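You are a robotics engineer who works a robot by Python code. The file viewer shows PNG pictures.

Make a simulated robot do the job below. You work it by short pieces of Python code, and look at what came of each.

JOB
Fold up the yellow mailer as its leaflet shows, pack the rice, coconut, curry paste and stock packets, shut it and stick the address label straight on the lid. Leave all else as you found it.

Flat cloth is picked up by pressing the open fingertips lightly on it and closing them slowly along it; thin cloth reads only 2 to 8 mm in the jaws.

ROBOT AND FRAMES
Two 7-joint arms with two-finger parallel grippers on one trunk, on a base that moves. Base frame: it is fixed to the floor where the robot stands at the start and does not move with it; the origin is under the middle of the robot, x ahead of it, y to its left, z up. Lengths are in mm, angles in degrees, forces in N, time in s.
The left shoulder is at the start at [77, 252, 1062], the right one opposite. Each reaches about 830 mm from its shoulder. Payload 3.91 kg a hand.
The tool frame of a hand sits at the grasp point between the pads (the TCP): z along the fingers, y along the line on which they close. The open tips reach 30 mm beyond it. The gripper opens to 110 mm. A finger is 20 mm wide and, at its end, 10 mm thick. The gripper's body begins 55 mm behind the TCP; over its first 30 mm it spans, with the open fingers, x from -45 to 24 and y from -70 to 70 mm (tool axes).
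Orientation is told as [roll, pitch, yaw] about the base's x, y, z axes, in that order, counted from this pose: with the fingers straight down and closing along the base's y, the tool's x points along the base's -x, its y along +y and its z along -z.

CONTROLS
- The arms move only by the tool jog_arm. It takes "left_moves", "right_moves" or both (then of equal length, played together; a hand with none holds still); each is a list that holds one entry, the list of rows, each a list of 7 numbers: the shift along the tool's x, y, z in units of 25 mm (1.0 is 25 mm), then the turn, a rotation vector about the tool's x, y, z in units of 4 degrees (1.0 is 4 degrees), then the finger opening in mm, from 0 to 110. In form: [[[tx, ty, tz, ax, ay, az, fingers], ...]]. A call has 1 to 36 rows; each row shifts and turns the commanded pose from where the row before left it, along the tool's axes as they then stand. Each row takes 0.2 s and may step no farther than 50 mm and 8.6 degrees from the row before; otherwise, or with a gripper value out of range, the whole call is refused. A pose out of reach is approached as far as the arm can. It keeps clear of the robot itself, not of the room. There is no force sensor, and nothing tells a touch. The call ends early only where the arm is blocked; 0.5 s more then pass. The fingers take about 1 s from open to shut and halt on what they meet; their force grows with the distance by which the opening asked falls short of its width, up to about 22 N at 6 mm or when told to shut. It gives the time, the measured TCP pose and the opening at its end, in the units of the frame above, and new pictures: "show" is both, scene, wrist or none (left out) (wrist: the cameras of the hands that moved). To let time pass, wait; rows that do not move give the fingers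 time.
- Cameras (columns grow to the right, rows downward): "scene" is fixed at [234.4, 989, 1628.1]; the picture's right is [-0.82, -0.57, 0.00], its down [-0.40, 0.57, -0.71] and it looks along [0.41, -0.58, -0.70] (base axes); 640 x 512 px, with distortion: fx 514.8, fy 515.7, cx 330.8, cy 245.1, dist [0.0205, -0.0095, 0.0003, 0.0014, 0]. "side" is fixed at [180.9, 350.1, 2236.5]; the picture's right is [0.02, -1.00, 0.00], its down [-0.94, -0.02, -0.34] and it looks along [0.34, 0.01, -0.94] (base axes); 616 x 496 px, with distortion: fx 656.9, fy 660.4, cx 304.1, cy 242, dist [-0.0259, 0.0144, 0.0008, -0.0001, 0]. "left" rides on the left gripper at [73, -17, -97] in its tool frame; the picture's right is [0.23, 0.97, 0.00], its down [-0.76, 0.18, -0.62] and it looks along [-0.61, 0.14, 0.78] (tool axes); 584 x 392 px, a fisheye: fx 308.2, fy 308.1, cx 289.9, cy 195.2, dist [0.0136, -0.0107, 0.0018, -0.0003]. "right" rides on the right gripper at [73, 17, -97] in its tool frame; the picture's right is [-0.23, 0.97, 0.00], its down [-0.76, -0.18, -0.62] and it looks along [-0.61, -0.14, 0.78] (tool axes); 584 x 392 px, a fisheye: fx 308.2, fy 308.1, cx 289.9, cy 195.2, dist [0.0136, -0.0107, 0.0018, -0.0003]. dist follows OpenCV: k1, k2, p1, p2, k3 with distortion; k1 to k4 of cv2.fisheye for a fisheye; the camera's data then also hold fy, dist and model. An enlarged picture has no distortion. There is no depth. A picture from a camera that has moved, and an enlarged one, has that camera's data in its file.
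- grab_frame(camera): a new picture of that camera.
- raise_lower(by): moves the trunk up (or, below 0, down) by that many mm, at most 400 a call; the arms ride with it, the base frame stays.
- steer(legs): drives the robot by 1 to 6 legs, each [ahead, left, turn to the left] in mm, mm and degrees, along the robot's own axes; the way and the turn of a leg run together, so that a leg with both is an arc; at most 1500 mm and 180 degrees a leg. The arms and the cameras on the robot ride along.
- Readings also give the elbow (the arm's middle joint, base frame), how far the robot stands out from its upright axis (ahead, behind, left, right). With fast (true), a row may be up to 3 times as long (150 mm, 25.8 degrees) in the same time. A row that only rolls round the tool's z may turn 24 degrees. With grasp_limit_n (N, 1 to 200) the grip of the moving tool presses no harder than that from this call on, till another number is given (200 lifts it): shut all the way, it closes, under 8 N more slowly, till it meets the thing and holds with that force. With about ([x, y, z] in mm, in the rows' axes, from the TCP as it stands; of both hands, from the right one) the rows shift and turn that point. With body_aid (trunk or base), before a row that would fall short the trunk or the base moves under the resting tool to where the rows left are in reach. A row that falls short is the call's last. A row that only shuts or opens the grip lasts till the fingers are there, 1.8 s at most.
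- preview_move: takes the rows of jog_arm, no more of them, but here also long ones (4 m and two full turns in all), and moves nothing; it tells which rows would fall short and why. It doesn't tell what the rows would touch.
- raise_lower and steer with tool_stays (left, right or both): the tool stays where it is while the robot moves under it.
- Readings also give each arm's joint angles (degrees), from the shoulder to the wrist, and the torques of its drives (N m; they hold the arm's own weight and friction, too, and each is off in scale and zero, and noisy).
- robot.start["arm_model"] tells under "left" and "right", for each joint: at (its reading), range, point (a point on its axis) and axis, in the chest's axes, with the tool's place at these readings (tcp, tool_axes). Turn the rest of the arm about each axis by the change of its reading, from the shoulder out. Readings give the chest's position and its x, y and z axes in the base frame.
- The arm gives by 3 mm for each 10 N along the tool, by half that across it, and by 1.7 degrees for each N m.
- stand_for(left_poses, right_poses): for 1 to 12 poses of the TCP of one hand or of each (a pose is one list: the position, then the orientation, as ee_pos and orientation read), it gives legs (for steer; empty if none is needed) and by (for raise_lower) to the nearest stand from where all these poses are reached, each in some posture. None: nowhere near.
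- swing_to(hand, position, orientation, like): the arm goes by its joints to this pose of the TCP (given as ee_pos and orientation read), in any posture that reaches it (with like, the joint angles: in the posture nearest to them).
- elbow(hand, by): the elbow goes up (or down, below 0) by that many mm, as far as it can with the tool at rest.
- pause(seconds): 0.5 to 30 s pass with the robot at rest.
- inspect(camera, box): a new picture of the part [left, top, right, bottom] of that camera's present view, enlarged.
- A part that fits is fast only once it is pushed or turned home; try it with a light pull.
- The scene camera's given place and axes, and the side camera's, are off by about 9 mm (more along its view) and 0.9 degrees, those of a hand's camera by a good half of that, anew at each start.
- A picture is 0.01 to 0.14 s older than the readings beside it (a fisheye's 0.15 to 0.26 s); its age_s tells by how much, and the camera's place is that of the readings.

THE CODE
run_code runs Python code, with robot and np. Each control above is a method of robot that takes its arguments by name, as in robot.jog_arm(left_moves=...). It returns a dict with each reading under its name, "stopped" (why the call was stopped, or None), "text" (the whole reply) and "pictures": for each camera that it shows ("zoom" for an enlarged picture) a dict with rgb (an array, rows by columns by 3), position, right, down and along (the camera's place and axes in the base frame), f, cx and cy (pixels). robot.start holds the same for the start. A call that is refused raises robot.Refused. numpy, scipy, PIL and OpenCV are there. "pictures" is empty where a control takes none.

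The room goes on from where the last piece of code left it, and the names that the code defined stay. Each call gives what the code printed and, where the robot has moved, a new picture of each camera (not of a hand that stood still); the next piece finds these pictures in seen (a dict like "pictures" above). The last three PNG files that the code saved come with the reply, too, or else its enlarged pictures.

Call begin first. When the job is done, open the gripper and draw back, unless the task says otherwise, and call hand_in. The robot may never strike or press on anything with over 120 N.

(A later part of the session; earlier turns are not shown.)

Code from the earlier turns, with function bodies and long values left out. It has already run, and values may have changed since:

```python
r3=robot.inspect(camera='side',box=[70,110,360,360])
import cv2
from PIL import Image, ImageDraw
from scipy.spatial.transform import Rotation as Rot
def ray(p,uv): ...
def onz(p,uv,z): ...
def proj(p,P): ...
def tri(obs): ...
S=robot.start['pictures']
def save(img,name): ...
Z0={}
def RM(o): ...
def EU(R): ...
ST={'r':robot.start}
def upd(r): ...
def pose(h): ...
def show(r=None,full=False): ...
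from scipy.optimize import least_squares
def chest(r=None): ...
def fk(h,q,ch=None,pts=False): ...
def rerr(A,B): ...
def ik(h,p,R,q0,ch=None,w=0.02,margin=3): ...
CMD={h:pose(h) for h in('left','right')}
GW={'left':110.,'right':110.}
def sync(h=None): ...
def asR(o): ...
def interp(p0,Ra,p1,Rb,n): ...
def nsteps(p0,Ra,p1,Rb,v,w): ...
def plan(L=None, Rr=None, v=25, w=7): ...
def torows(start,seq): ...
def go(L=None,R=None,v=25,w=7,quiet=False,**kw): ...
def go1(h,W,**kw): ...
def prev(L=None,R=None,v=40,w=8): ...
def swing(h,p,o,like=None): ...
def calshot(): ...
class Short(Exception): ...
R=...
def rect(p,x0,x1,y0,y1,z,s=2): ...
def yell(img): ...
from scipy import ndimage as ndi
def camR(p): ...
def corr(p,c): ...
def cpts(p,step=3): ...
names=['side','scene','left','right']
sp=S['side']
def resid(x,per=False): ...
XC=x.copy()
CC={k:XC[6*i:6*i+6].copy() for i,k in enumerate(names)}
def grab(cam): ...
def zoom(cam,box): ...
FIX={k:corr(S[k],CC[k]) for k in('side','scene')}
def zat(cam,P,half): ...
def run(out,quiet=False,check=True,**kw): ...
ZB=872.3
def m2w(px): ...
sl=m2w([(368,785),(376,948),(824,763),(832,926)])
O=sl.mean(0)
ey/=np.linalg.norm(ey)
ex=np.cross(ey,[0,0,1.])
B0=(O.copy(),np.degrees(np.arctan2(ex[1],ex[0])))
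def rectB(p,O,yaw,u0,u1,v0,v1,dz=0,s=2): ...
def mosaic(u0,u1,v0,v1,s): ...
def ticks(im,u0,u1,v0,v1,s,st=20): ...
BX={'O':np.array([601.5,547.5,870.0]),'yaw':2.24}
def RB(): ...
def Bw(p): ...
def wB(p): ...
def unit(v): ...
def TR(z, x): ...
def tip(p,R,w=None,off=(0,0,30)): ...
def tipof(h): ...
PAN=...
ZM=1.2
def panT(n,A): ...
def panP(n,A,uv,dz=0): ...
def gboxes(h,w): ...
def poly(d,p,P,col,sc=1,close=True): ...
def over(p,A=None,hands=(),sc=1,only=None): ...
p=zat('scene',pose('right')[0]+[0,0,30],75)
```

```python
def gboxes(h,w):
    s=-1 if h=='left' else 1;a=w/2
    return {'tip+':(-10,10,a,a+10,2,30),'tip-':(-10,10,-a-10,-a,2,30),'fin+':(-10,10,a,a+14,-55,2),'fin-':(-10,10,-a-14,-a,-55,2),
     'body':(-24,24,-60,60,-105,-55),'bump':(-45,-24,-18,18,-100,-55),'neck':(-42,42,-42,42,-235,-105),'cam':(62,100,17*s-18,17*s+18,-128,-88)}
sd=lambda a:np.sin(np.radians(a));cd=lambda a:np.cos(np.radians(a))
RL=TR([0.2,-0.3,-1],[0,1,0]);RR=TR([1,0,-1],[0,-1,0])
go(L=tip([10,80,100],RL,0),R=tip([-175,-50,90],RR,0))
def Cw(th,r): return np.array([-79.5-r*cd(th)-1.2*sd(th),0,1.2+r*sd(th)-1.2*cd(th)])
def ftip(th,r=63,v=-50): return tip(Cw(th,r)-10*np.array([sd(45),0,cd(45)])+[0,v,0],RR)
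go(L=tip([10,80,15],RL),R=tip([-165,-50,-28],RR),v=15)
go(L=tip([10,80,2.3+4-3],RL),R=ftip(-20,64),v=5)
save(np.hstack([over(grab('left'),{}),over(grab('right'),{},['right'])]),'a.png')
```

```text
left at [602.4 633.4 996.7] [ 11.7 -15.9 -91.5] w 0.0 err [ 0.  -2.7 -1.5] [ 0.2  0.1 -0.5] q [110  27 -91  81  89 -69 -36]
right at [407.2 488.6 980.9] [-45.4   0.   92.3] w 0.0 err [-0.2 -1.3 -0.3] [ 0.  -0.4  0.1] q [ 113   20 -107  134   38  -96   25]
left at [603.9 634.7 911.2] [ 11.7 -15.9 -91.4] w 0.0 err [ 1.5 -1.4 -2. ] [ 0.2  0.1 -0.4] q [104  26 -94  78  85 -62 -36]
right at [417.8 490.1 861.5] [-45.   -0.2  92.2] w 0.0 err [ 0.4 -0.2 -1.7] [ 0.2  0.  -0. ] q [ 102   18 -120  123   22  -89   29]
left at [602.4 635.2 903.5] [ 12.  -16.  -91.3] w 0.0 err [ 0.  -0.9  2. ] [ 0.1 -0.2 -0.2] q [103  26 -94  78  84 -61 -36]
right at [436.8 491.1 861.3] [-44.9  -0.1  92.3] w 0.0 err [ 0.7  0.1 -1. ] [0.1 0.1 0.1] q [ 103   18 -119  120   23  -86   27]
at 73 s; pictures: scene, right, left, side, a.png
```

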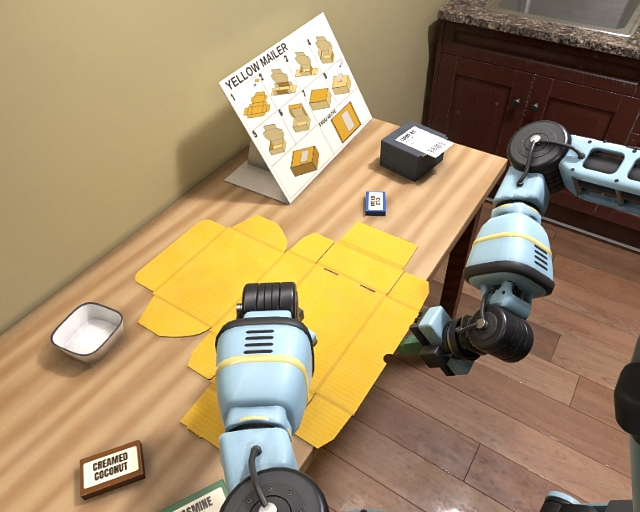

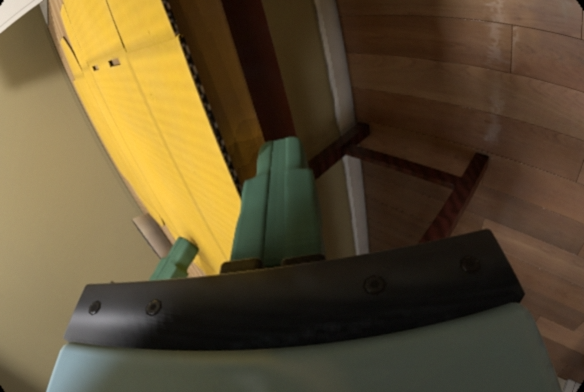

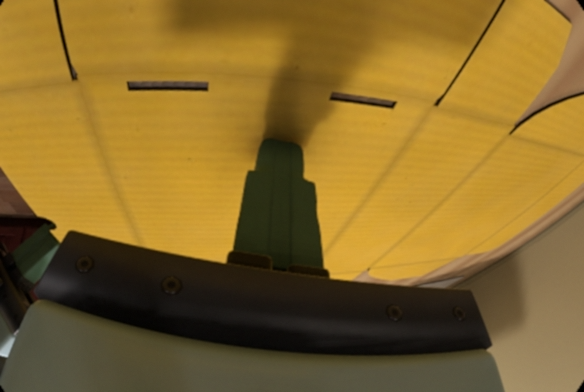

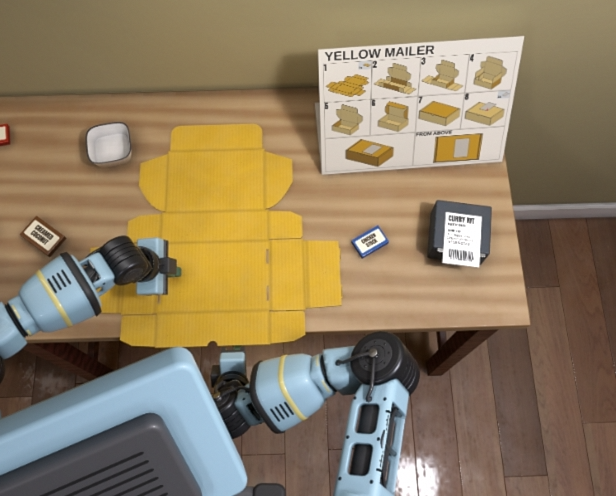

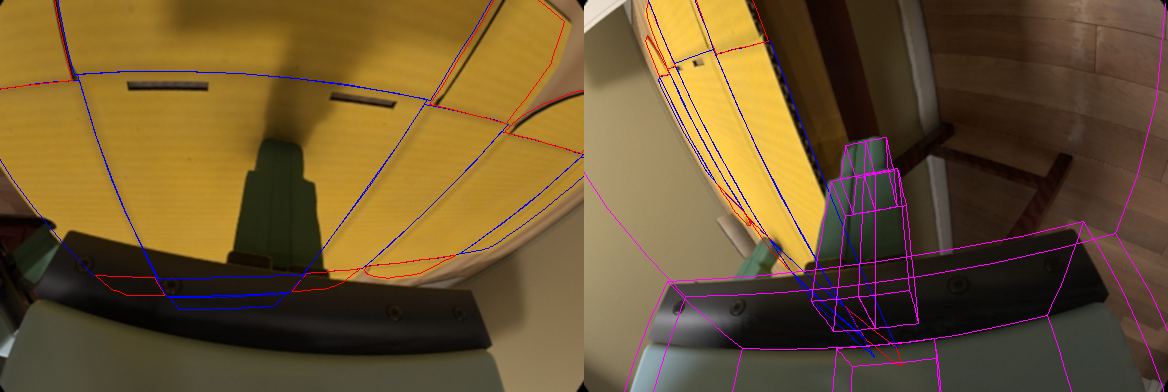

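```python
go(L=tip([10,80,1.8],RL),v=5)
go(R=[ftip(t) for t in range(-10,91,10)],v=8)
p1=zat('scene',Bw([-60,-60,30]),110);g1=grab('right')
go(R=(CMD['right'][0]+RB()@[-60,0,25],None),v=12)
robot.pause(seconds=1)
p2=zat('scene',Bw([-60,-60,30]),110);g2=grab('right')
save(np.hstack([over(p1,{'F':90}),over(p2,{'F':70})]),'a.png');save(np.hstack([over(g1,{'F':90}),over(g2,{'F':70})]),'b.png')
```

```text
left at [602.3 635.3 903.4] [ 12.1 -16.  -91.3] w 0.0 err [-0.1 -0.8  3.4] [ 0.1 -0.3 -0.1] q [103  26 -94  78  84 -61 -36]
right at [492.3 491.3 948.4] [-44.7  -0.1  92. ] w 0.0 err [-2.3 -2.   0.1] [ 0.1  0.3 -0.2] q [ 113   21 -111  118   36  -81   17]
right at [434.8 489.6 974. ] [-45.1  -0.2  92.3] w 0.0 err [ 0.2 -1.3  0.7] [ 0.2 -0.1  0.1] q [ 114   21 -108  130   38  -91   23]
at 81 s; pictures: scene, right, side, a.png, b.png
```

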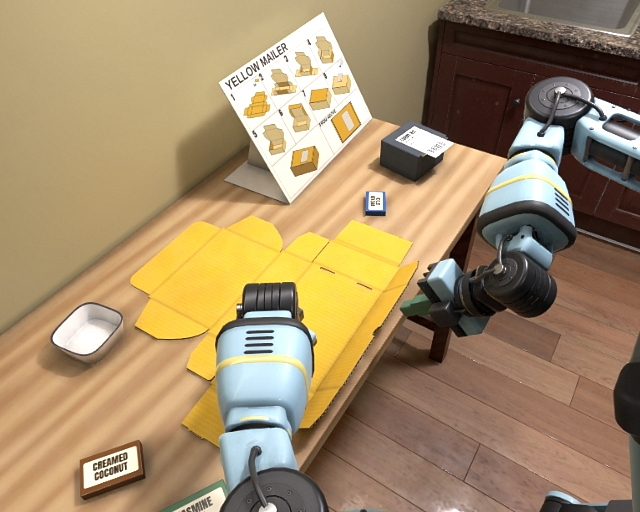

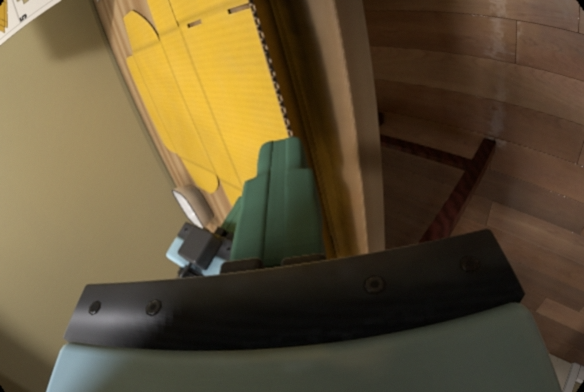

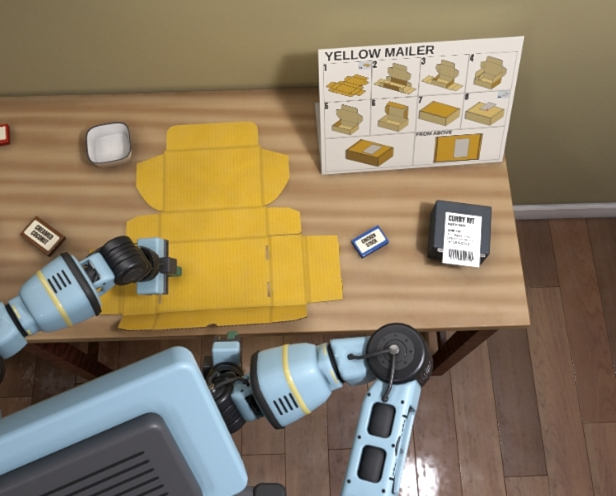

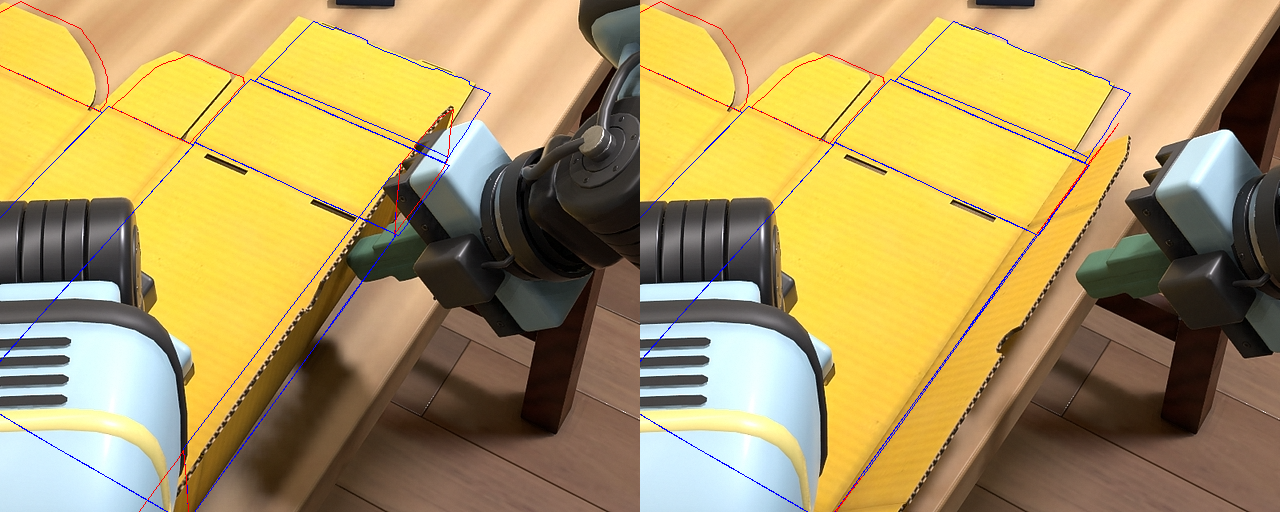

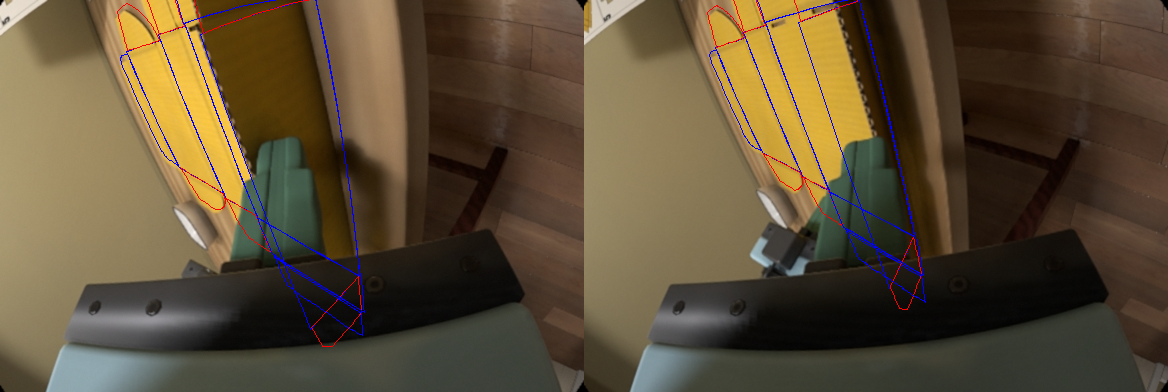

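```python
from matplotlib.path import Path as MP
```

```text
Traceback (most recent call last):
  File "code16", line 2, in <module>
    from matplotlib.path import Path as MP
ModuleNotFoundError: No module named 'matplotlib'
at 81 s; pictures: none, as the robot has not moved
```

```python
ANG={}
def inpoly(P,poly):
    poly=np.array(poly,float);x,y=P[:,0],P[:,1];ins=np.zeros(len(P),bool)
    for i in range(len(poly)):
        (x1,y1),(x2,y2)=poly[i],poly[i-1]
        if y1==y2: continue
        ins^=((y1>y)!=(y2>y))&(x<(x2-x1)*(y-y1)/(y2-y1)+x1)
    return ins
SAMP={}
for n,(par,o,ax,pl) in PAN.items():
    pl=np.array(pl,float);pts=[]
    hinges=[(np.array(PAN[k][1],float),np.array(PAN[k][2],float),k) for k in PAN if PAN[k][0] is not None and (k==n or PAN[k][0]==n)]
    for i in range(len(pl)):
        a,b=pl[i-1],pl[i];L=np.linalg.norm(b-a)
        if L<8: continue
        t=(b-a)/L;hk=None
        for o_,ax_,k in hinges:
            nn=np.array([-ax_[1],ax_[0]])
            if abs((a-o_)@nn)<.1 and abs((b-o_)@nn)<.1: hk=k
        if hk==n: continue
        for s in np.arange(4,L-3,6): pts.append((a+t*s,t,hk))
    SAMP[n]=pts
def occluders():
    out=[]
    for h in('left','right'):
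        o,R=pose(h);out.append((o,R,list(gboxes(h,ST['r'][h+'_gripper_width']).values()),fk(h,ST['r'][h+'_joint angles'],pts=True)[2]))
    return out
def visible(p,P,A,own,occ):
    c=np.array(p['position']);vis=np.ones(len(P),bool);cb=wB(c);Pb=wB(P)
    for n in PAN:
        R,t=panT(n,A);a=(cb-t)@R;b=(Pb-t)@R
        with np.errstate(all='ignore'): s=(ZM-a[2])/(b[:,2]-a[2])
        X=a+(b-a)*np.nan_to_num(s)[:,None];L=np.linalg.norm(b-a,axis=1)
        vis&=~((s>0)&((1-s)*L>4)&inpoly(X[:,:2],PAN[n][3])&(own!=n))
    for o,R,bs,J in occ:
        a=(c-o)@R;d=(P-o)@R-a;own_cam=np.linalg.norm(c-o)<140
        for k,b in enumerate(bs):
            if own_cam and k>=6: continue
            lo=np.array(b[::2])-3;hi=np.array(b[1::2])+3
            with np.errstate(all='ignore'): t0=(lo-a)/d;t1=(hi-a)/d
            tn=np.minimum(t0,t1).max(1);tf=np.maximum(t0,t1).min(1);vis&=~((tn<tf)&(tf>0)&(tn<1))
        if own_cam: continue
        for Q in np.vstack([np.linspace(J[5],J[3],9),np.linspace(J[3],J[1],8)]):
            d=P-c;s=np.clip((d@(Q-c))/(d*d).sum(1),0,1);vis&=np.linalg.norm(c+d*s[:,None]-Q,axis=1)>68
    return vis
def fit(pics,keys,rng=(12,8,5,3,2),use=None,occ=None,commit=True):
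    occ=occ or occluders();A=dict(ANG);O0=BX['O'].copy();y0=BX['yaw']
    def setp(x):
        for k,v in zip(keys,x):
            if k=='x':BX['O'][0]=v
            elif k=='y':BX['O'][1]=v
            elif k=='yaw':BX['yaw']=v
            else:A[k]=v
    x=np.array([O0[0] if k=='x' else O0[1] if k=='y' else y0 if k=='yaw' else A.get(k,0) for k in keys],float);x0=x.copy()
    G=[cv2.GaussianBlur(np.log(p['rgb'].astype(np.float32)+25),(0,0),0.9) for p in pics]
    for r_ in rng:
        sel={n:[s for s in SAMP[n] if s[2] is None or abs(A.get(s[2],0))>35] for n in (use or PAN)};sel={n:s for n,s in sel.items() if s}
        UV={n:np.array([a[0] for a in s]) for n,s in sel.items()};TT={n:np.array([a[1] for a in s]) for n,s in sel.items()}
        own=np.concatenate([[n]*len(UV[n]) for n in UV])
        pts=lambda e=0:np.vstack([Bw(panP(n,A,UV[n]+e*TT[n])) for n in UV])
        P=pts();P2=pts(1);obs=[]
        for p,g in zip(pics,G):
            u=proj(p,P);t=proj(p,P2)-u;sc=p['f']/np.linalg.norm(P-p['position'],axis=1);t/=np.linalg.norm(t,axis=1,keepdims=True)+1e-9;nn=np.stack([-t[:,1],t[:,0]],1);H,W=g.shape[:2]
            ok=visible(p,P,A,own,occ)&(u[:,0]>4)&(u[:,1]>4)&(u[:,0]<W-5)&(u[:,1]<H-5)&((P-p['position'])@p['along']>10)
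            ss=np.linspace(-1,1,41)[None]*np.maximum(r_*sc,2.5)[:,None];Q=u[:,None]+ss[...,None]*nn[:,None]
            smp=lambda Q:np.stack([ndi.map_coordinates(g[...,c],[Q[...,1],Q[...,0]],order=1,mode='nearest') for c in range(3)],-1)
            gr=np.linalg.norm(smp(Q+nn[:,None])-smp(Q-nn[:,None]),axis=-1);k=(np.minimum(gr,0.6)*(1-0.4*np.linspace(-1,1,41)**2)).argmax(1);i=np.arange(len(u))
            ok&=gr[i,k]>0.12;obs.append((p,ok,Q[i,k][ok],nn[ok],sc[ok]))
        def f(x):
            setp(x);P=pts();return np.concatenate([((proj(p,P[ok])-q)*nn).sum(1)/sc for p,ok,q,nn,sc in obs if ok.any()]+[(x-x0)*0.02])
        s=least_squares(f,x,loss='cauchy',f_scale=max(r_/4,0.8),max_nfev=15);x=s.x;setp(x)
    print('fit',{k:round(float(v),1) for k,v in zip(keys,x)},'n',[int(o[1].sum()) for o in obs],'med',round(float(np.median(abs(s.fun))),2))
    if commit: ANG.update(A)
    else: BX['O'][:]=O0;BX['yaw']=y0
    return A
def views(): return [zat('side',Bw([60,0,30]),150),zat('scene',Bw([30,0,40]),165)]
def sheet(pics,name='a.png',A=None,hands=()):
    ims=[over(p,ANG if A is None else A,hands) if A!=False else p['rgb'] for p in pics];H=max(i.shape[0] for i in ims);W=max(i.shape[1] for i in ims)
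    ims=[np.pad(i,((0,H-i.shape[0]),(0,W-i.shape[1]),(0,0))) for i in ims]
    if len(ims)%2 and len(ims)>1: ims.append(ims[0]*0)
    save(np.vstack([np.hstack(ims[i:i+2]) for i in range(0,len(ims),2)]),name)
ANG['F']=50;V=views();fit(V,['x','y','yaw','F']);sheet(V)
```

```text
fit {'x': 607.4, 'y': 547.5, 'yaw': 4.1, 'F': 47.5} n [350, 335] med 0.33
at 81 s; pictures: a.png
```

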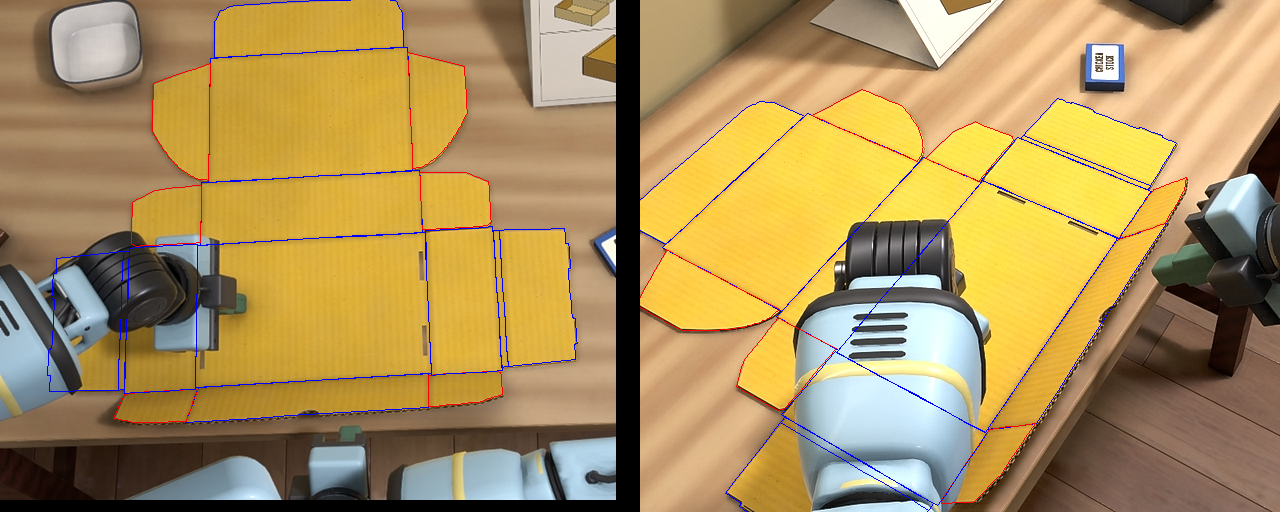

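```python
def rel(h,d,R=None,w=None): return (CMD[h][0]+RB()@np.array(d,float),R,w)
go(L=rel('left',[0,0,50]),R=rel('right',[-20,-130,90]),v=15)
RD=TR([0,0,-1],[-1,0,0])
go(L=tip([10,20,40],RD,95))
go(L=tip([10,20,-1.5],RD),v=6)
p,R=CMD['left'];Rn=Rot.from_euler('z',2.36-BX['yaw'],degrees=True).as_matrix();On=np.array([530.4,547.5,870])
go(L=(On+Rn@(p-BX['O']),Rn@R),v=7)
BX['O'][:]=On;BX['yaw']=2.36
go(L=rel('left',[0,0,60]),v=15)
go(L=([520,850,1100],[0,0,-20]))
V=views();fit(V,['x','y','yaw','F']);sheet(V)
print(onz(FIX['scene'],[(545,470),(560,460)],0))
```

```text
Traceback (most recent call last):
  File "code18", line 3, in <module>
    go(L=rel('left',[0,0,50]),R=rel('right',[-20,-130,90]),v=15)
    ~~^^^^^^^^^^^^^^^^^^^^^^^^^^^^^^^^^^^^^^^^^^^^^^^^^^^^^^^^^^
  File "code6", line 70, in go
    def go(L=None,R=None,v=25,w=7,quiet=False,**kw): return run(plan(L,R,v,w),quiet,**kw)
                                                            ~~~^^^^^^^^^^^^^^^^^^^^^^^^^^
  File "code11", line 20, in run
    if 'every row is in reach' not in t: raise Short('preview (chunk %d): '%i+t)
                                         ^^^^^^^^^^^^^^^^^^^^^^^^^^^^^^^^^^^^^^^
Short: preview (chunk 0): right hand would fall short: row 10, 11 (row 10: joint 4 at its end (1 is at the shoulder); short by 8.0 mm and 0.0 degrees; the last pose is in reach with the trunk moved by 50.0 mm; with body_aid the robot looks for a place from which the rows are in reach)
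at 81 s; pictures: scene, side
```

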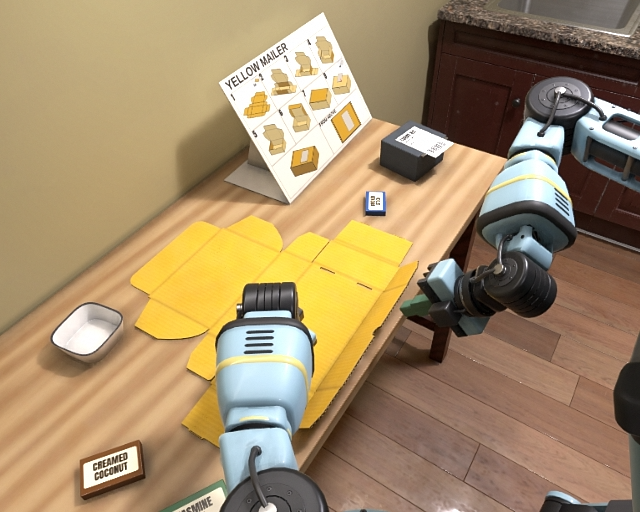

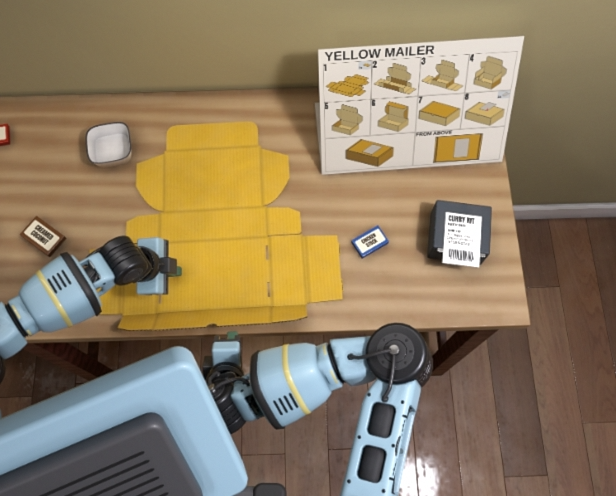

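```python
go(L=rel('left',[0,0,50]),R=([470,300,1060],[0,0,60]),v=20)
RD=TR([0,0,-1],[-1,0,0])
go(L=tip([10,20,40],RD,95))
go(L=tip([10,20,-1.5],RD),v=6)
p,R=CMD['left'];Rn=Rot.from_euler('z',2.36-BX['yaw'],degrees=True).as_matrix();On=np.array([530.4,547.5,870])
go(L=(On+Rn@(p-BX['O']),Rn@R),v=7)
BX['O'][:]=On;BX['yaw']=2.36
go(L=rel('left',[0,0,60]),v=15)
go(L=([520,850,1100],[0,0,-20]))
V=views();fit(V,['x','y','yaw','F']);sheet(V)
print(onz(FIX['scene'],[(545,470),(560,460)],0))
```

```text
left at [602.4 635.8 949.5] [ 11.8 -16.1 -91.2] w 0.0 err [ 0.  -0.3 -0.5] [-0.  -0.  -0.1] q [106  26 -93  80  87 -64 -36]
right at [ 469.5  300.9 1060.1] [ 0.1 -0.2 60.2] w 0.0 err [-0.5  0.9  0.1] [ 0.2 -0.   0.2] q [121  50 -92 108  98 -93  -2]
left at [615.3 565.5 938.1] [-0.2  0.2  4.2] w 95.2 err [-0.6 -2.7 -1.9] [-0.2  0.2  0.1] q [108   1 -95  47  91 -84  51]
left at [616.8 566.1 902. ] [-0.1 -0.1  4. ] w 95.1 err [ 0.9 -2.1  3.5] [-0.1 -0.1 -0.1] q [104  -1 -95  44  89 -81  49]
left at [540.5 566.3 902.5] [-0.  -0.4  2.1] w 94.8 err [ 0.9 -1.6  4. ] [ 0.  -0.4 -0.3] q [105  11 -97  74  86 -80  66]
left at [538.8 564.9 958.9] [-0.3  0.1  2.2] w 94.9 err [-0.8 -3.   0.4] [-0.3  0.1 -0.2] q [110  12 -95  76  91 -84  67]
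left at [ 523.2  847.9 1098.5] [ -0.2  -0.2 -20.3] w 94.9 err [ 3.2 -2.1 -1.5] [-0.3 -0.1 -0.3] q [124  51 -90  93  99 -99  22]
fit {'x': 533.5, 'y': 544.8, 'yaw': 4.1, 'F': 33.5} n [94, 94] med 0.58
[[96.3 97.2  0. ]
 [68.3 40.3  0. ]]
at 96 s; pictures: scene, right, left, side, a.png
```

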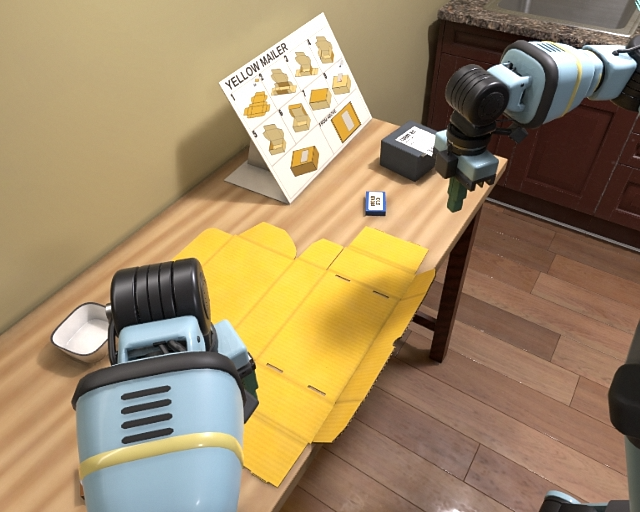

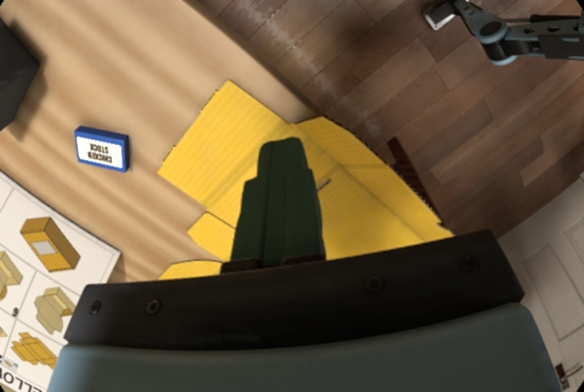

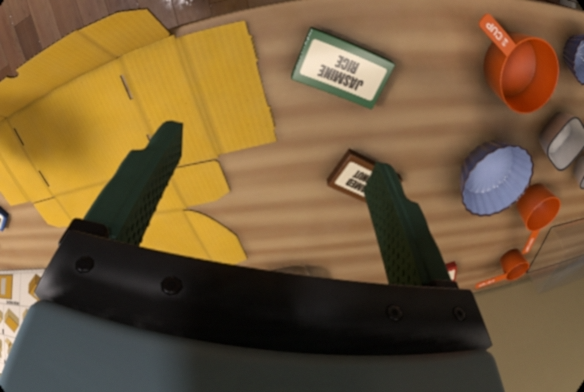

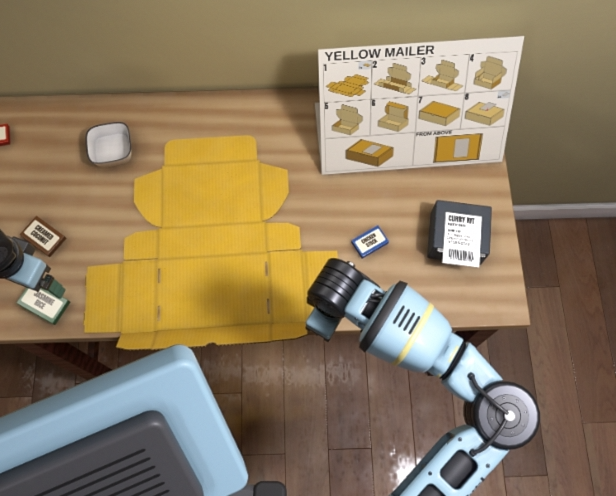

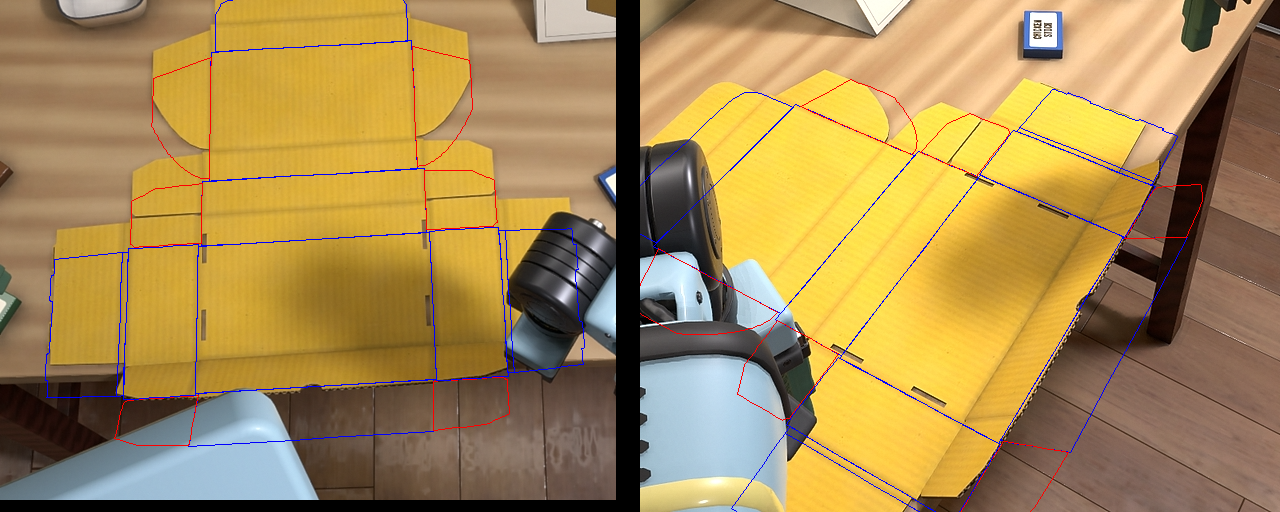

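```python
BX['O'][0]=567;ANG['F']=47;fit(V,['x','y','yaw','F']);sheet(V)
go(R=([470,330,1080],TR([-0.35,0,-1],[1,0,0]),80))
```

```text
fit {'x': 569.4, 'y': 547.3, 'yaw': 4.4, 'F': 46.5} n [322, 269] med 0.27
right at [ 471.1  329.2 1079.8] [  -0.2  -19.4 -175.7] w 79.9 err [ 1.1 -0.8 -0.2] [ 0.2  0.1 -0.1] q [ 122   38  -94   91  114 -106 -129]
at 100 s; pictures: scene, right, side, a.png
```

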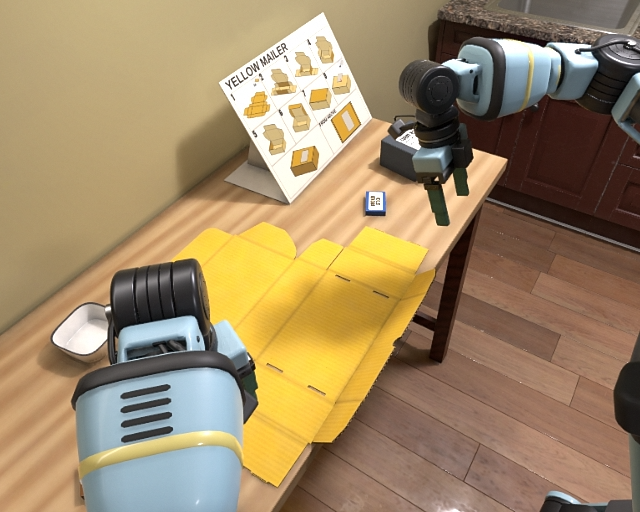

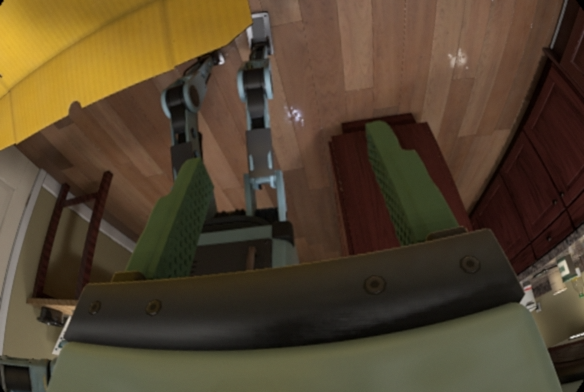

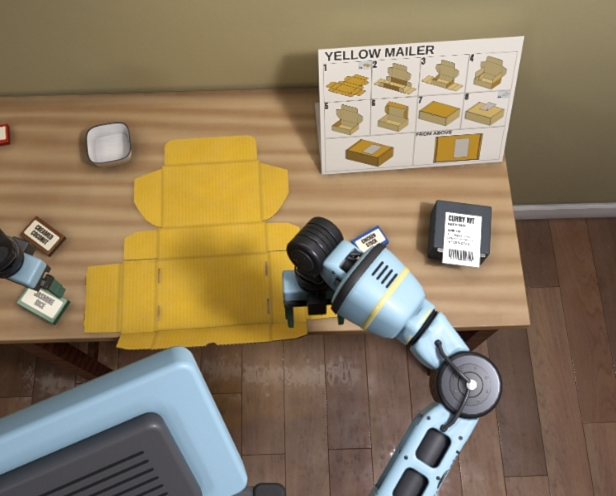

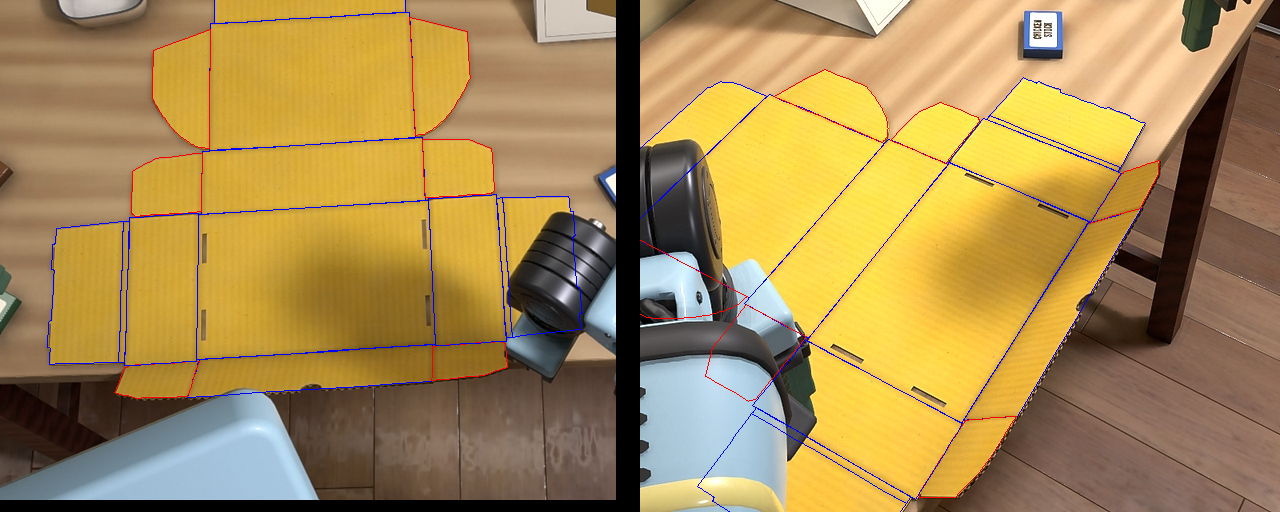

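```python
def panT(n,A):
    par,o,ax,_=PAN[n]
    if par is None:
        ph=A.get('phi',0)
        if not ph: return np.eye(3),np.zeros(3)
        R=Rot.from_euler('y',ph,degrees=True).as_matrix();o=np.array([79.5,0,ZM]);return R,o-R@o
    R,t=panT(par,A);o=np.array([*o,ZM]);Ri=Rot.from_rotvec(np.array([*ax,0.])*np.radians(A.get(n,0))).as_matrix()
    return R@Ri,t+R@(o-Ri@o)
GRID={}
for n in PAN:
    pl=np.array(PAN[n][3],float);g=np.stack(np.meshgrid(np.arange(pl[:,0].min(),pl[:,0].max(),6),np.arange(pl[:,1].min(),pl[:,1].max(),6)),-1).reshape(-1,2)
    e=np.vstack([np.linspace(pl[i-1],pl[i],int(np.linalg.norm(pl[i]-pl[i-1])/3)+2) for i in range(len(pl))])
    GRID[n]=np.vstack([g[inpoly(g,pl)],e])
def sdbox(Q,b):
    lo=np.array(b[::2]);hi=np.array(b[1::2]);d=np.maximum(lo-Q,Q-hi);return np.linalg.norm(np.maximum(d,0),axis=1)+np.minimum(d.max(1),0)
def sdseg(Q,a,b):
    s=np.clip((Q-a)@(b-a)/((b-a)@(b-a)),0,1);return np.linalg.norm(Q-a-s[:,None]*(b-a),axis=1)
def boxpts(b,st=14):
    ax=[np.linspace(b[2*i],b[2*i+1],int((b[2*i+1]-b[2*i])/st)+2) for i in range(3)];return np.stack(np.meshgrid(*ax),-1).reshape(-1,3)
def armsd(h,st,Q):
    p,R,w,J=st;L=(Q-p)@R;out={}
    for k,b in gboxes(h,w).items(): out[k]=sdbox(L,b) if k!='neck' else sdseg(L,np.array([0,0,-135.]),np.array([0,0,-190.]))-np.where(L[:,2]<-140,52,43)
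    out['fore']=sdseg(Q,J[5]+unit(J[3]-J[5])*70,J[3])-60
    return out
def armpts(h,st):
    p,R,w,J=st;out={k:p+boxpts(b)@R.T for k,b in gboxes(h,w).items() if k!='neck'}
    sph=np.array([unit(v) for v in boxpts((-1,1,-1,1,-1,1),1.01) if np.any(v)])
    out['neck']=np.vstack([p-R[:,2]*d+sph*r for d,r in((135,40),(165,48),(190,52))])
    out['fore']=np.vstack([c+sph*60 for c in np.linspace(J[5]+unit(J[3]-J[5])*70,J[3],6)]);return out
OBST={}
def edge_x(y): return 472.9-(y-547.5)*0.0412
def qnow(h): return np.array(ST['r'][h+'_joint angles'],float)
def check(states,dbase=(0,0,0),q0=None,lim=12,skip=(),ch=None):
    # states: list of (label,A,Lwp,Rwp); None = hand as it stands
    c,C=ch or chest();ch=(c+np.array(dbase,float),C);q={h:qnow(h) if not q0 or h not in q0 else np.array(q0[h],float) for h in('left','right')}
    for lab,A,Lw,Rw in states:
        st={};msg=[]
        for h,wp in(('left',Lw),('right',Rw)):
            if wp is None: continue
            p,R=np.array(wp[0],float),asR(wp[1]);w=wp[2] if len(wp)>2 and wp[2] is not None else GW[h]
            q[h],e=ik(h,p,R,q[h],ch,w=0.03);st[h]=(p,R,w,fk(h,q[h],ch,True)[2]);msg.append('%s%s%s'%(h[0],np.round(q[h]).astype(int).tolist(),'' if e<1 else ' FAIL%.0f'%e))
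        for h in st:
            if A is not None:
                for n in PAN:
                    for k,d in armsd(h,st[h],Bw(panP(n,A,GRID[n]))).items():
                        if d.min()<(lim if k[:3] not in('tip','fin') else 2.5) and (h[0],n) not in skip or (k[:3] not in('tip','fin') and d.min()<lim): msg.append('%s.%s/%s:%.0f'%(h[0],k,n,d.min()))
            for n,Q in OBST.items():
                for k,d in armsd(h,st[h],Q).items():
                    if d.min()<lim: msg.append('%s.%s/%s:%.0f'%(h[0],k,n,d.min()))
            for k,Q in armpts(h,st[h]).items():
                d=np.maximum(Q[:,2]-870,edge_x(Q[:,1])-Q[:,0]).min()
                if d<(lim if k[:3] not in('tip','fin') else 1): msg.append('%s.%s/table:%.0f'%(h[0],k,d))
        if len(st)==2:
            best=min((d.min(),k,k2) for k,Q in armpts('left',st['left']).items() for k2,d in armsd('right',st['right'],Q).items())
            if best[0]<30: msg.append('ARMS %.0f %s/%s'%best)
        print(lab,' '.join(msg))
    return q
def blob(c,sz,yaw=0): return np.array(c,float)+boxpts((-sz[0]/2,sz[0]/2,-sz[1]/2,sz[1]/2,0,sz[2]),10)@Rot.from_euler('z',yaw,degrees=True).as_matrix().T
sd_=FIX['side']
for k,uv,z in(('bowl',(108,142),925),('rice',(43,302),900),('coco',(43,236),895),('stock',(369,241),890),('paste',(2,134),895),('printer',(461,229),945),('leafL',(322,173),870),('leafR',(502,161),870)): print(k,onz(sd_,uv,z))
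print(tri([(FIX['side'],(319,50)),(FIX['scene'],(220,80))]),tri([(FIX['side'],(523,37)),(FIX['scene'],(323,13))]))
def pitchA(ph,F): return {'phi':ph,'K':ph,'F':F}
def panR(n,A): return panT(n,A)[0]
def pinch(n,A,uv,zdir,side,w=None,dz=0):
    # tip centre at panel point uv, fingers along zdir (panel axes), camera on the side given (panel axes)
    R,t=panT(n,A);return tip(panP(n,A,uv,dz),TR(R@np.array(zdir,float),R@np.array(side,float)),w)
Lh=tip([165,70,0],TR([0.05,-0.15,-1],[1,0,0]),60)
for db in(80,130):
  print(db);check([(ph,pitchA(ph,F),Lh,pinch('F',pitchA(ph,F),(-120,-45),(1,0,0),(0,-1,0),3)) for ph,F in((0,46),(20,44),(40,40),(60,36),(80,32))],(db,0,0),{'right':[120,30,-90,90,60,-90,0]},skip=[('l','lid'),('r','F')])
```

```text
bowl [899.  798.7 925. ]
rice [531.9 901.3 900. ]
coco [682.1 925.8 895. ]
stock [679.1 209.1 890. ]
paste [ 935.2 1061.2  895. ]
printer [687.5  19.  945. ]
leafL [852.6 311.9 870. ]
leafR [ 888.1 -108.   870. ]
(array([ 991.8,  324.4, 1140.8]), [0.8508407010229384, 0.8508407010229597]) (array([1033.3,  -91.9, 1133.1]), [0.06671480628978009, 0.06671480628988405])
80
0 l[103, 11, -93, 49, 91, -73, -137] r[100, 19, -110, 137, 26, -102, 25] l.tip-/K:2 l.tip-/wL:2 l.tip-/table:-6
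20 l[103, 11, -93, 49, 91, -73, -137] r[106, 24, -90, 130, 59, -96, 10] l.tip-/K:2 l.tip-/wL:2 l.tip-/table:-6
40 l[103, 11, -93, 49, 91, -73, -137] r[109, 22, -79, 111, 81, -99, -7] l.tip-/K:2 l.tip-/wL:2 l.tip-/table:-6
60 l[103, 11, -93, 49, 91, -73, -137] r[111, 14, -75, 82, 93, -107, -25] l.tip-/K:2 l.fore/eFL:-10 l.tip-/wL:2 l.tip-/table:-6
80 l[103, 11, -93, 49, 91, -73, -137] r[123, -9, -105, 26, 121, -112, -59] l.fore/F:-28 l.tip-/K:2 l.fore/eFL:-49 l.tip-/wL:2 l.tip-/table:-6
130
0 l[104, 20, -95, 70, 88, -72, -125] r[98, 13, -112, 141, 26, -112, 32] FAIL5 l.tip-/K:2 l.tip-/wL:2 l.tip-/table:-6
20 l[104, 20, -95, 70, 88, -72, -125] r[103, 21, -89, 138, 59, -103, 18] l.tip-/K:2 l.tip-/wL:2 l.tip-/table:-6
40 l[104, 20, -95, 70, 88, -72, -125] r[106, 22, -76, 121, 81, -103, 2] l.tip-/K:2 l.tip-/wL:2 l.tip-/table:-6
60 l[104, 20, -95, 70, 88, -72, -125] r[108, 16, -71, 95, 94, -110, -15] l.tip-/K:2 l.tip-/wL:2 l.tip-/table:-6
80 l[104, 20, -95, 70, 88, -72, -125] r[118, 5, -85, 57, 110, -112, -38] l.fore/F:-13 l.tip-/K:2 l.fore/eFL:-39 l.tip-/wL:2 l.tip-/table:-6
at 100 s; pictures: none, as the robot has not moved
```

```python
OBST['bowl']=blob([899,799,870],[112,112,58],10);OBST['rice']=blob([532,901,870],[65,100,32],-25);OBST['coco']=blob([682,926,870],[55,80,28],-40)
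OBST['stock']=blob([679,209,870],[45,70,20],30);OBST['printer']=blob([690,19,870],[115,115,78],0)
a,b,c_,d_=np.array([[852.6,311.9,870],[888,-108,870],[1033,-92,1133],[992,324,1141]])
OBST['leaf']=np.array([(a*(1-s)+b*s)*(1-t)+(d_*(1-s)+c_*s)*t for s in np.linspace(0,1,25) for t in np.linspace(0,1,20)])
for Lh in(tip([138,125,5],TR([-0.1,-0.9,-1],[0,1,0]),0),tip([138,125,5],TR([-0.1,-0.9,-1],[0,-1,0]),0)):
 for db in(80,110):
  print(db);check([(ph,pitchA(ph,F),Lh,pinch('F',pitchA(ph,F),(-120,-35),(1,0,0),(0,-1,0),3)) for ph,F in((0,46),(40,40),(60,36),(80,32))],(db,0,0),{'right':[120,30,-90,90,60,-90,0],'left':[110,30,-90,70,90,-50,-40 if Lh[1][1,0]>0 else 140]},skip=[('l','lid'),('l','K'),('l','eKL'),('r','F')])
```

```text
80
0 l[91, 30, -78, 57, 116, -68, -68] r[100, 17, -109, 135, 27, -103, 25] l.tip+/table:-3 l.tip-/table:-2
40 l[91, 30, -78, 57, 116, -68, -68] r[106, 20, -76, 110, 79, -102, -7] l.tip+/table:-3 l.tip-/table:-2
60 l[91, 30, -78, 57, 116, -68, -68] r[109, 11, -72, 81, 90, -110, -24] l.tip+/table:-3 l.tip-/table:-2
80 l[91, 30, -78, 57, 116, -68, -68] r[123, -11, -109, 22, 125, -112, -60] l.fore/IL:-10 l.tip+/table:-3 l.tip-/table:-2
110
0 l[91, 36, -80, 69, 116, -63, -64] r[99, 14, -111, 139, 26, -108, 29] l.tip+/table:-3 l.tip-/table:-2
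40 l[91, 36, -80, 69, 116, -63, -64] r[104, 19, -74, 116, 79, -105, -2] l.tip+/table:-3 l.tip-/table:-2
60 l[91, 36, -80, 69, 116, -63, -64] r[107, 13, -70, 89, 91, -111, -18] l.tip+/table:-3 l.tip-/table:-2
80 l[91, 36, -80, 69, 116, -63, -64] r[120, 0, -89, 46, 111, -112, -44] l.fore/IL:-2 l.tip+/table:-3 l.tip-/table:-2
80
0 l[91, 30, -78, 57, 116, -68, 112] r[100, 17, -109, 135, 27, -103, 25] l.tip+/table:-2 l.tip-/table:-3
40 l[91, 30, -78, 57, 116, -68, 112] r[106, 20, -76, 110, 79, -102, -7] l.tip+/table:-2 l.tip-/table:-3
60 l[91, 30, -78, 57, 116, -68, 112] r[109, 11, -72, 81, 90, -110, -24] l.tip+/table:-2 l.tip-/table:-3
80 l[91, 30, -78, 57, 116, -68, 112] r[123, -11, -109, 22, 125, -112, -60] l.fore/IL:-10 l.tip+/table:-2 l.tip-/table:-3
110
0 l[91, 36, -80, 69, 116, -63, 116] r[99, 14, -111, 139, 26, -108, 29] l.tip+/table:-2 l.tip-/table:-3
40 l[91, 36, -80, 69, 116, -63, 116] r[104, 19, -74, 116, 79, -105, -2] l.tip+/table:-2 l.tip-/table:-3
60 l[91, 36, -80, 69, 116, -63, 116] r[107, 13, -70, 89, 91, -111, -18] l.tip+/table:-2 l.tip-/table:-3
80 l[91, 36, -80, 69, 116, -63, 116] r[120, 0, -89, 46, 111, -112, -44] l.fore/IL:-2 l.tip+/table:-2 l.tip-/table:-3
at 100 s; pictures: none, as the robot has not moved
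```

```python
def steer(a,l,t=0,**kw):
    r=upd(robot.steer(legs=[[float(a),float(l),float(t)]],**kw));sync();print('base',r['robot x, y, heading'],'stopped',r['stopped'])
go(R=[([470,330,1080],[0,0,150]),([470,350,1060],[0,0,90],30)])
steer(90,0)
RH=TR([-0.1,-0.9,-1],[0,1,0])
def fp(ph,F,w=None,r=-122): return pinch('F',pitchA(ph,F),(r,-35),(1,0.35,0),(0,-1,0),w)
go(L=tip([135,130,70],RH,0),R=[fp(0,46,30,-185)])
go(L=tip([135,130,20],RH,0),R=fp(0,46,30),v=10)
go(L=tip([135,130,4],RH,0),v=5)
show(full=True)
sheet([grab('left'),grab('right')])
```

```text
right at [ 471.6  351.5 1057.9] [ 0.1 -0.1 89.7] w 29.3 err [ 1.6  1.5 -2.1] [ 0.1  0.1 -0.3] q [ 130   42 -101  107  103  -87  -26]
base [91.6, 543.4, -0.3] stopped None
Traceback (most recent call last):
  File "code23", line 8, in <module>
    go(L=tip([135,130,70],RH,0),R=[fp(0,46,30,-185)])
    ~~^^^^^^^^^^^^^^^^^^^^^^^^^^^^^^^^^^^^^^^^^^^^^^^
  File "code6", line 70, in go
    def go(L=None,R=None,v=25,w=7,quiet=False,**kw): return run(plan(L,R,v,w),quiet,**kw)
                                                            ~~~^^^^^^^^^^^^^^^^^^^^^^^^^^
  File "code11", line 20, in run
    if 'every row is in reach' not in t: raise Short('preview (chunk %d): '%i+t)
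                                         ^^^^^^^^^^^^^^^^^^^^^^^^^^^^^^^^^^^^^^^
Short: preview (chunk 0): right hand would fall short: row 8, 9, 10, 11 (row 8: joint 4 at its end (1 is at the shoulder); short by 21.0 mm and 5.0 degrees; no clear posture reaches the last pose from here; it does with the base -100.0 mm ahead and 0.0 to the left; it does with the tool turned by [-22.0, -2.0, -21.0] degrees about the base axes; with body_aid the robot looks for a place from which the rows are in reach)
at 105 s; pictures: scene, right, left, side
```

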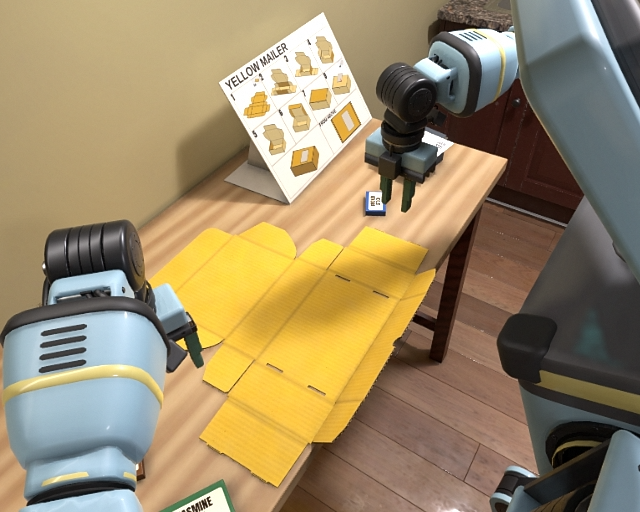

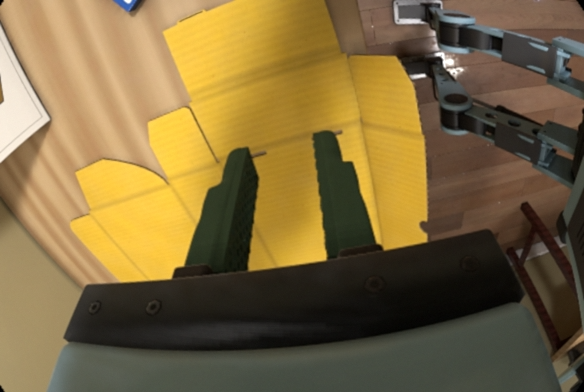

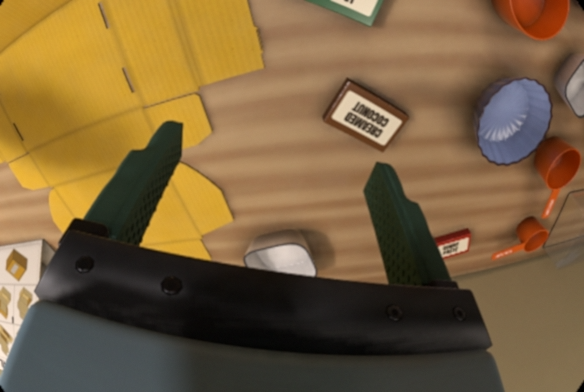

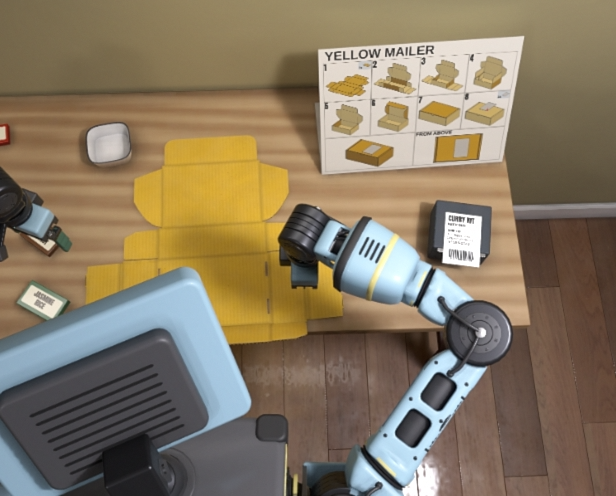

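```python
def fp(ph,F,w=None,r=-122,dz=0): return pinch('F',pitchA(ph,F),(r,-35),(1,0.3,0),(0,-1,0),w,dz)
check([('a',ANG,tip([135,130,70],RH,0),fp(0,66,56,-170,-16)),('b',ANG,tip([135,130,20],RH,0),fp(0,66,56,-122,-16))])
go(L=tip([135,130,70],RH,0),R=[fp(0,66,56,-170,-16)])
go(L=tip([135,130,20],RH,0),R=fp(0,66,56,-122,-16),v=10)
go(L=tip([135,130,4],RH,0),v=5)
show(full=True)
sheet([grab('left'),grab('right')])
```

```text
a l[94, 36, -71, 68, 112, -73, -59] r[109, 32, -97, 141, 56, -77, 15] FAIL4
b l[90, 34, -72, 65, 111, -70, -63] r[104, 33, -101, 137, 47, -73, 13]
left at [694.3 704.6 961.1] [ -7.7 -41.6 -80.5] w 0.1 err [-0.5 -2.8 -1.1] [-0.  0.  0.] q [ 96  36 -75  69 114 -71 -59]
right at [432.  492.3 974.2] [-24.8 -15.3 101.2] w 55.9 err [ 1.5 -0.7  0.6] [ 0.1  0.1 -0.1] q [ 118   32 -105  142   55  -71   20]
left at [696.1 706.  911.3] [ -7.7 -41.6 -80.5] w 0.1 err [ 1.3 -1.4 -0.9] [-0.  0.  0.] q [ 92  34 -76  65 114 -68 -64]
right at [449.9 494.1 929.3] [-24.8 -15.3 101.3] w 55.9 err [-0.1 -0.4 -0.5] [0.1 0.1 0. ] q [ 112   32 -109  137   47  -67   18]
left at [695.8 707.7 903. ] [ -7.5 -42.1 -80.6] w 0.1 err [1.  0.3 6.8] [-0.5 -0.2  0. ] q [ 91  34 -76  64 114 -68 -66]
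t 111.6 stopped None
  left [695.8, 707.7, 903.0] [-7.5, -42.1, -80.6] w 0.1 q [90.8, 33.9, -75.7, 63.5, 114.2, -67.8, -65.6] elb [420.5, 956.2, 1081.1]
  right [449.0, 492.9, 928.2] [-24.9, -15.3, 101.3] w 55.9 q [111.8, 31.6, -108.8, 137.1, 47.1, -67.4, 17.9] elb [441.4, 138.7, 1168.9]
  base [91.8, 543.4, -0.3] chest [122.9, 542.6, 1187.4] [0.3753, -0.0013, 0.9269] trunk [-440.0, 74.0] out [664.0, 280.0, 486.0, 473.0]
at 112 s; pictures: scene, right, left, side, a.png
```

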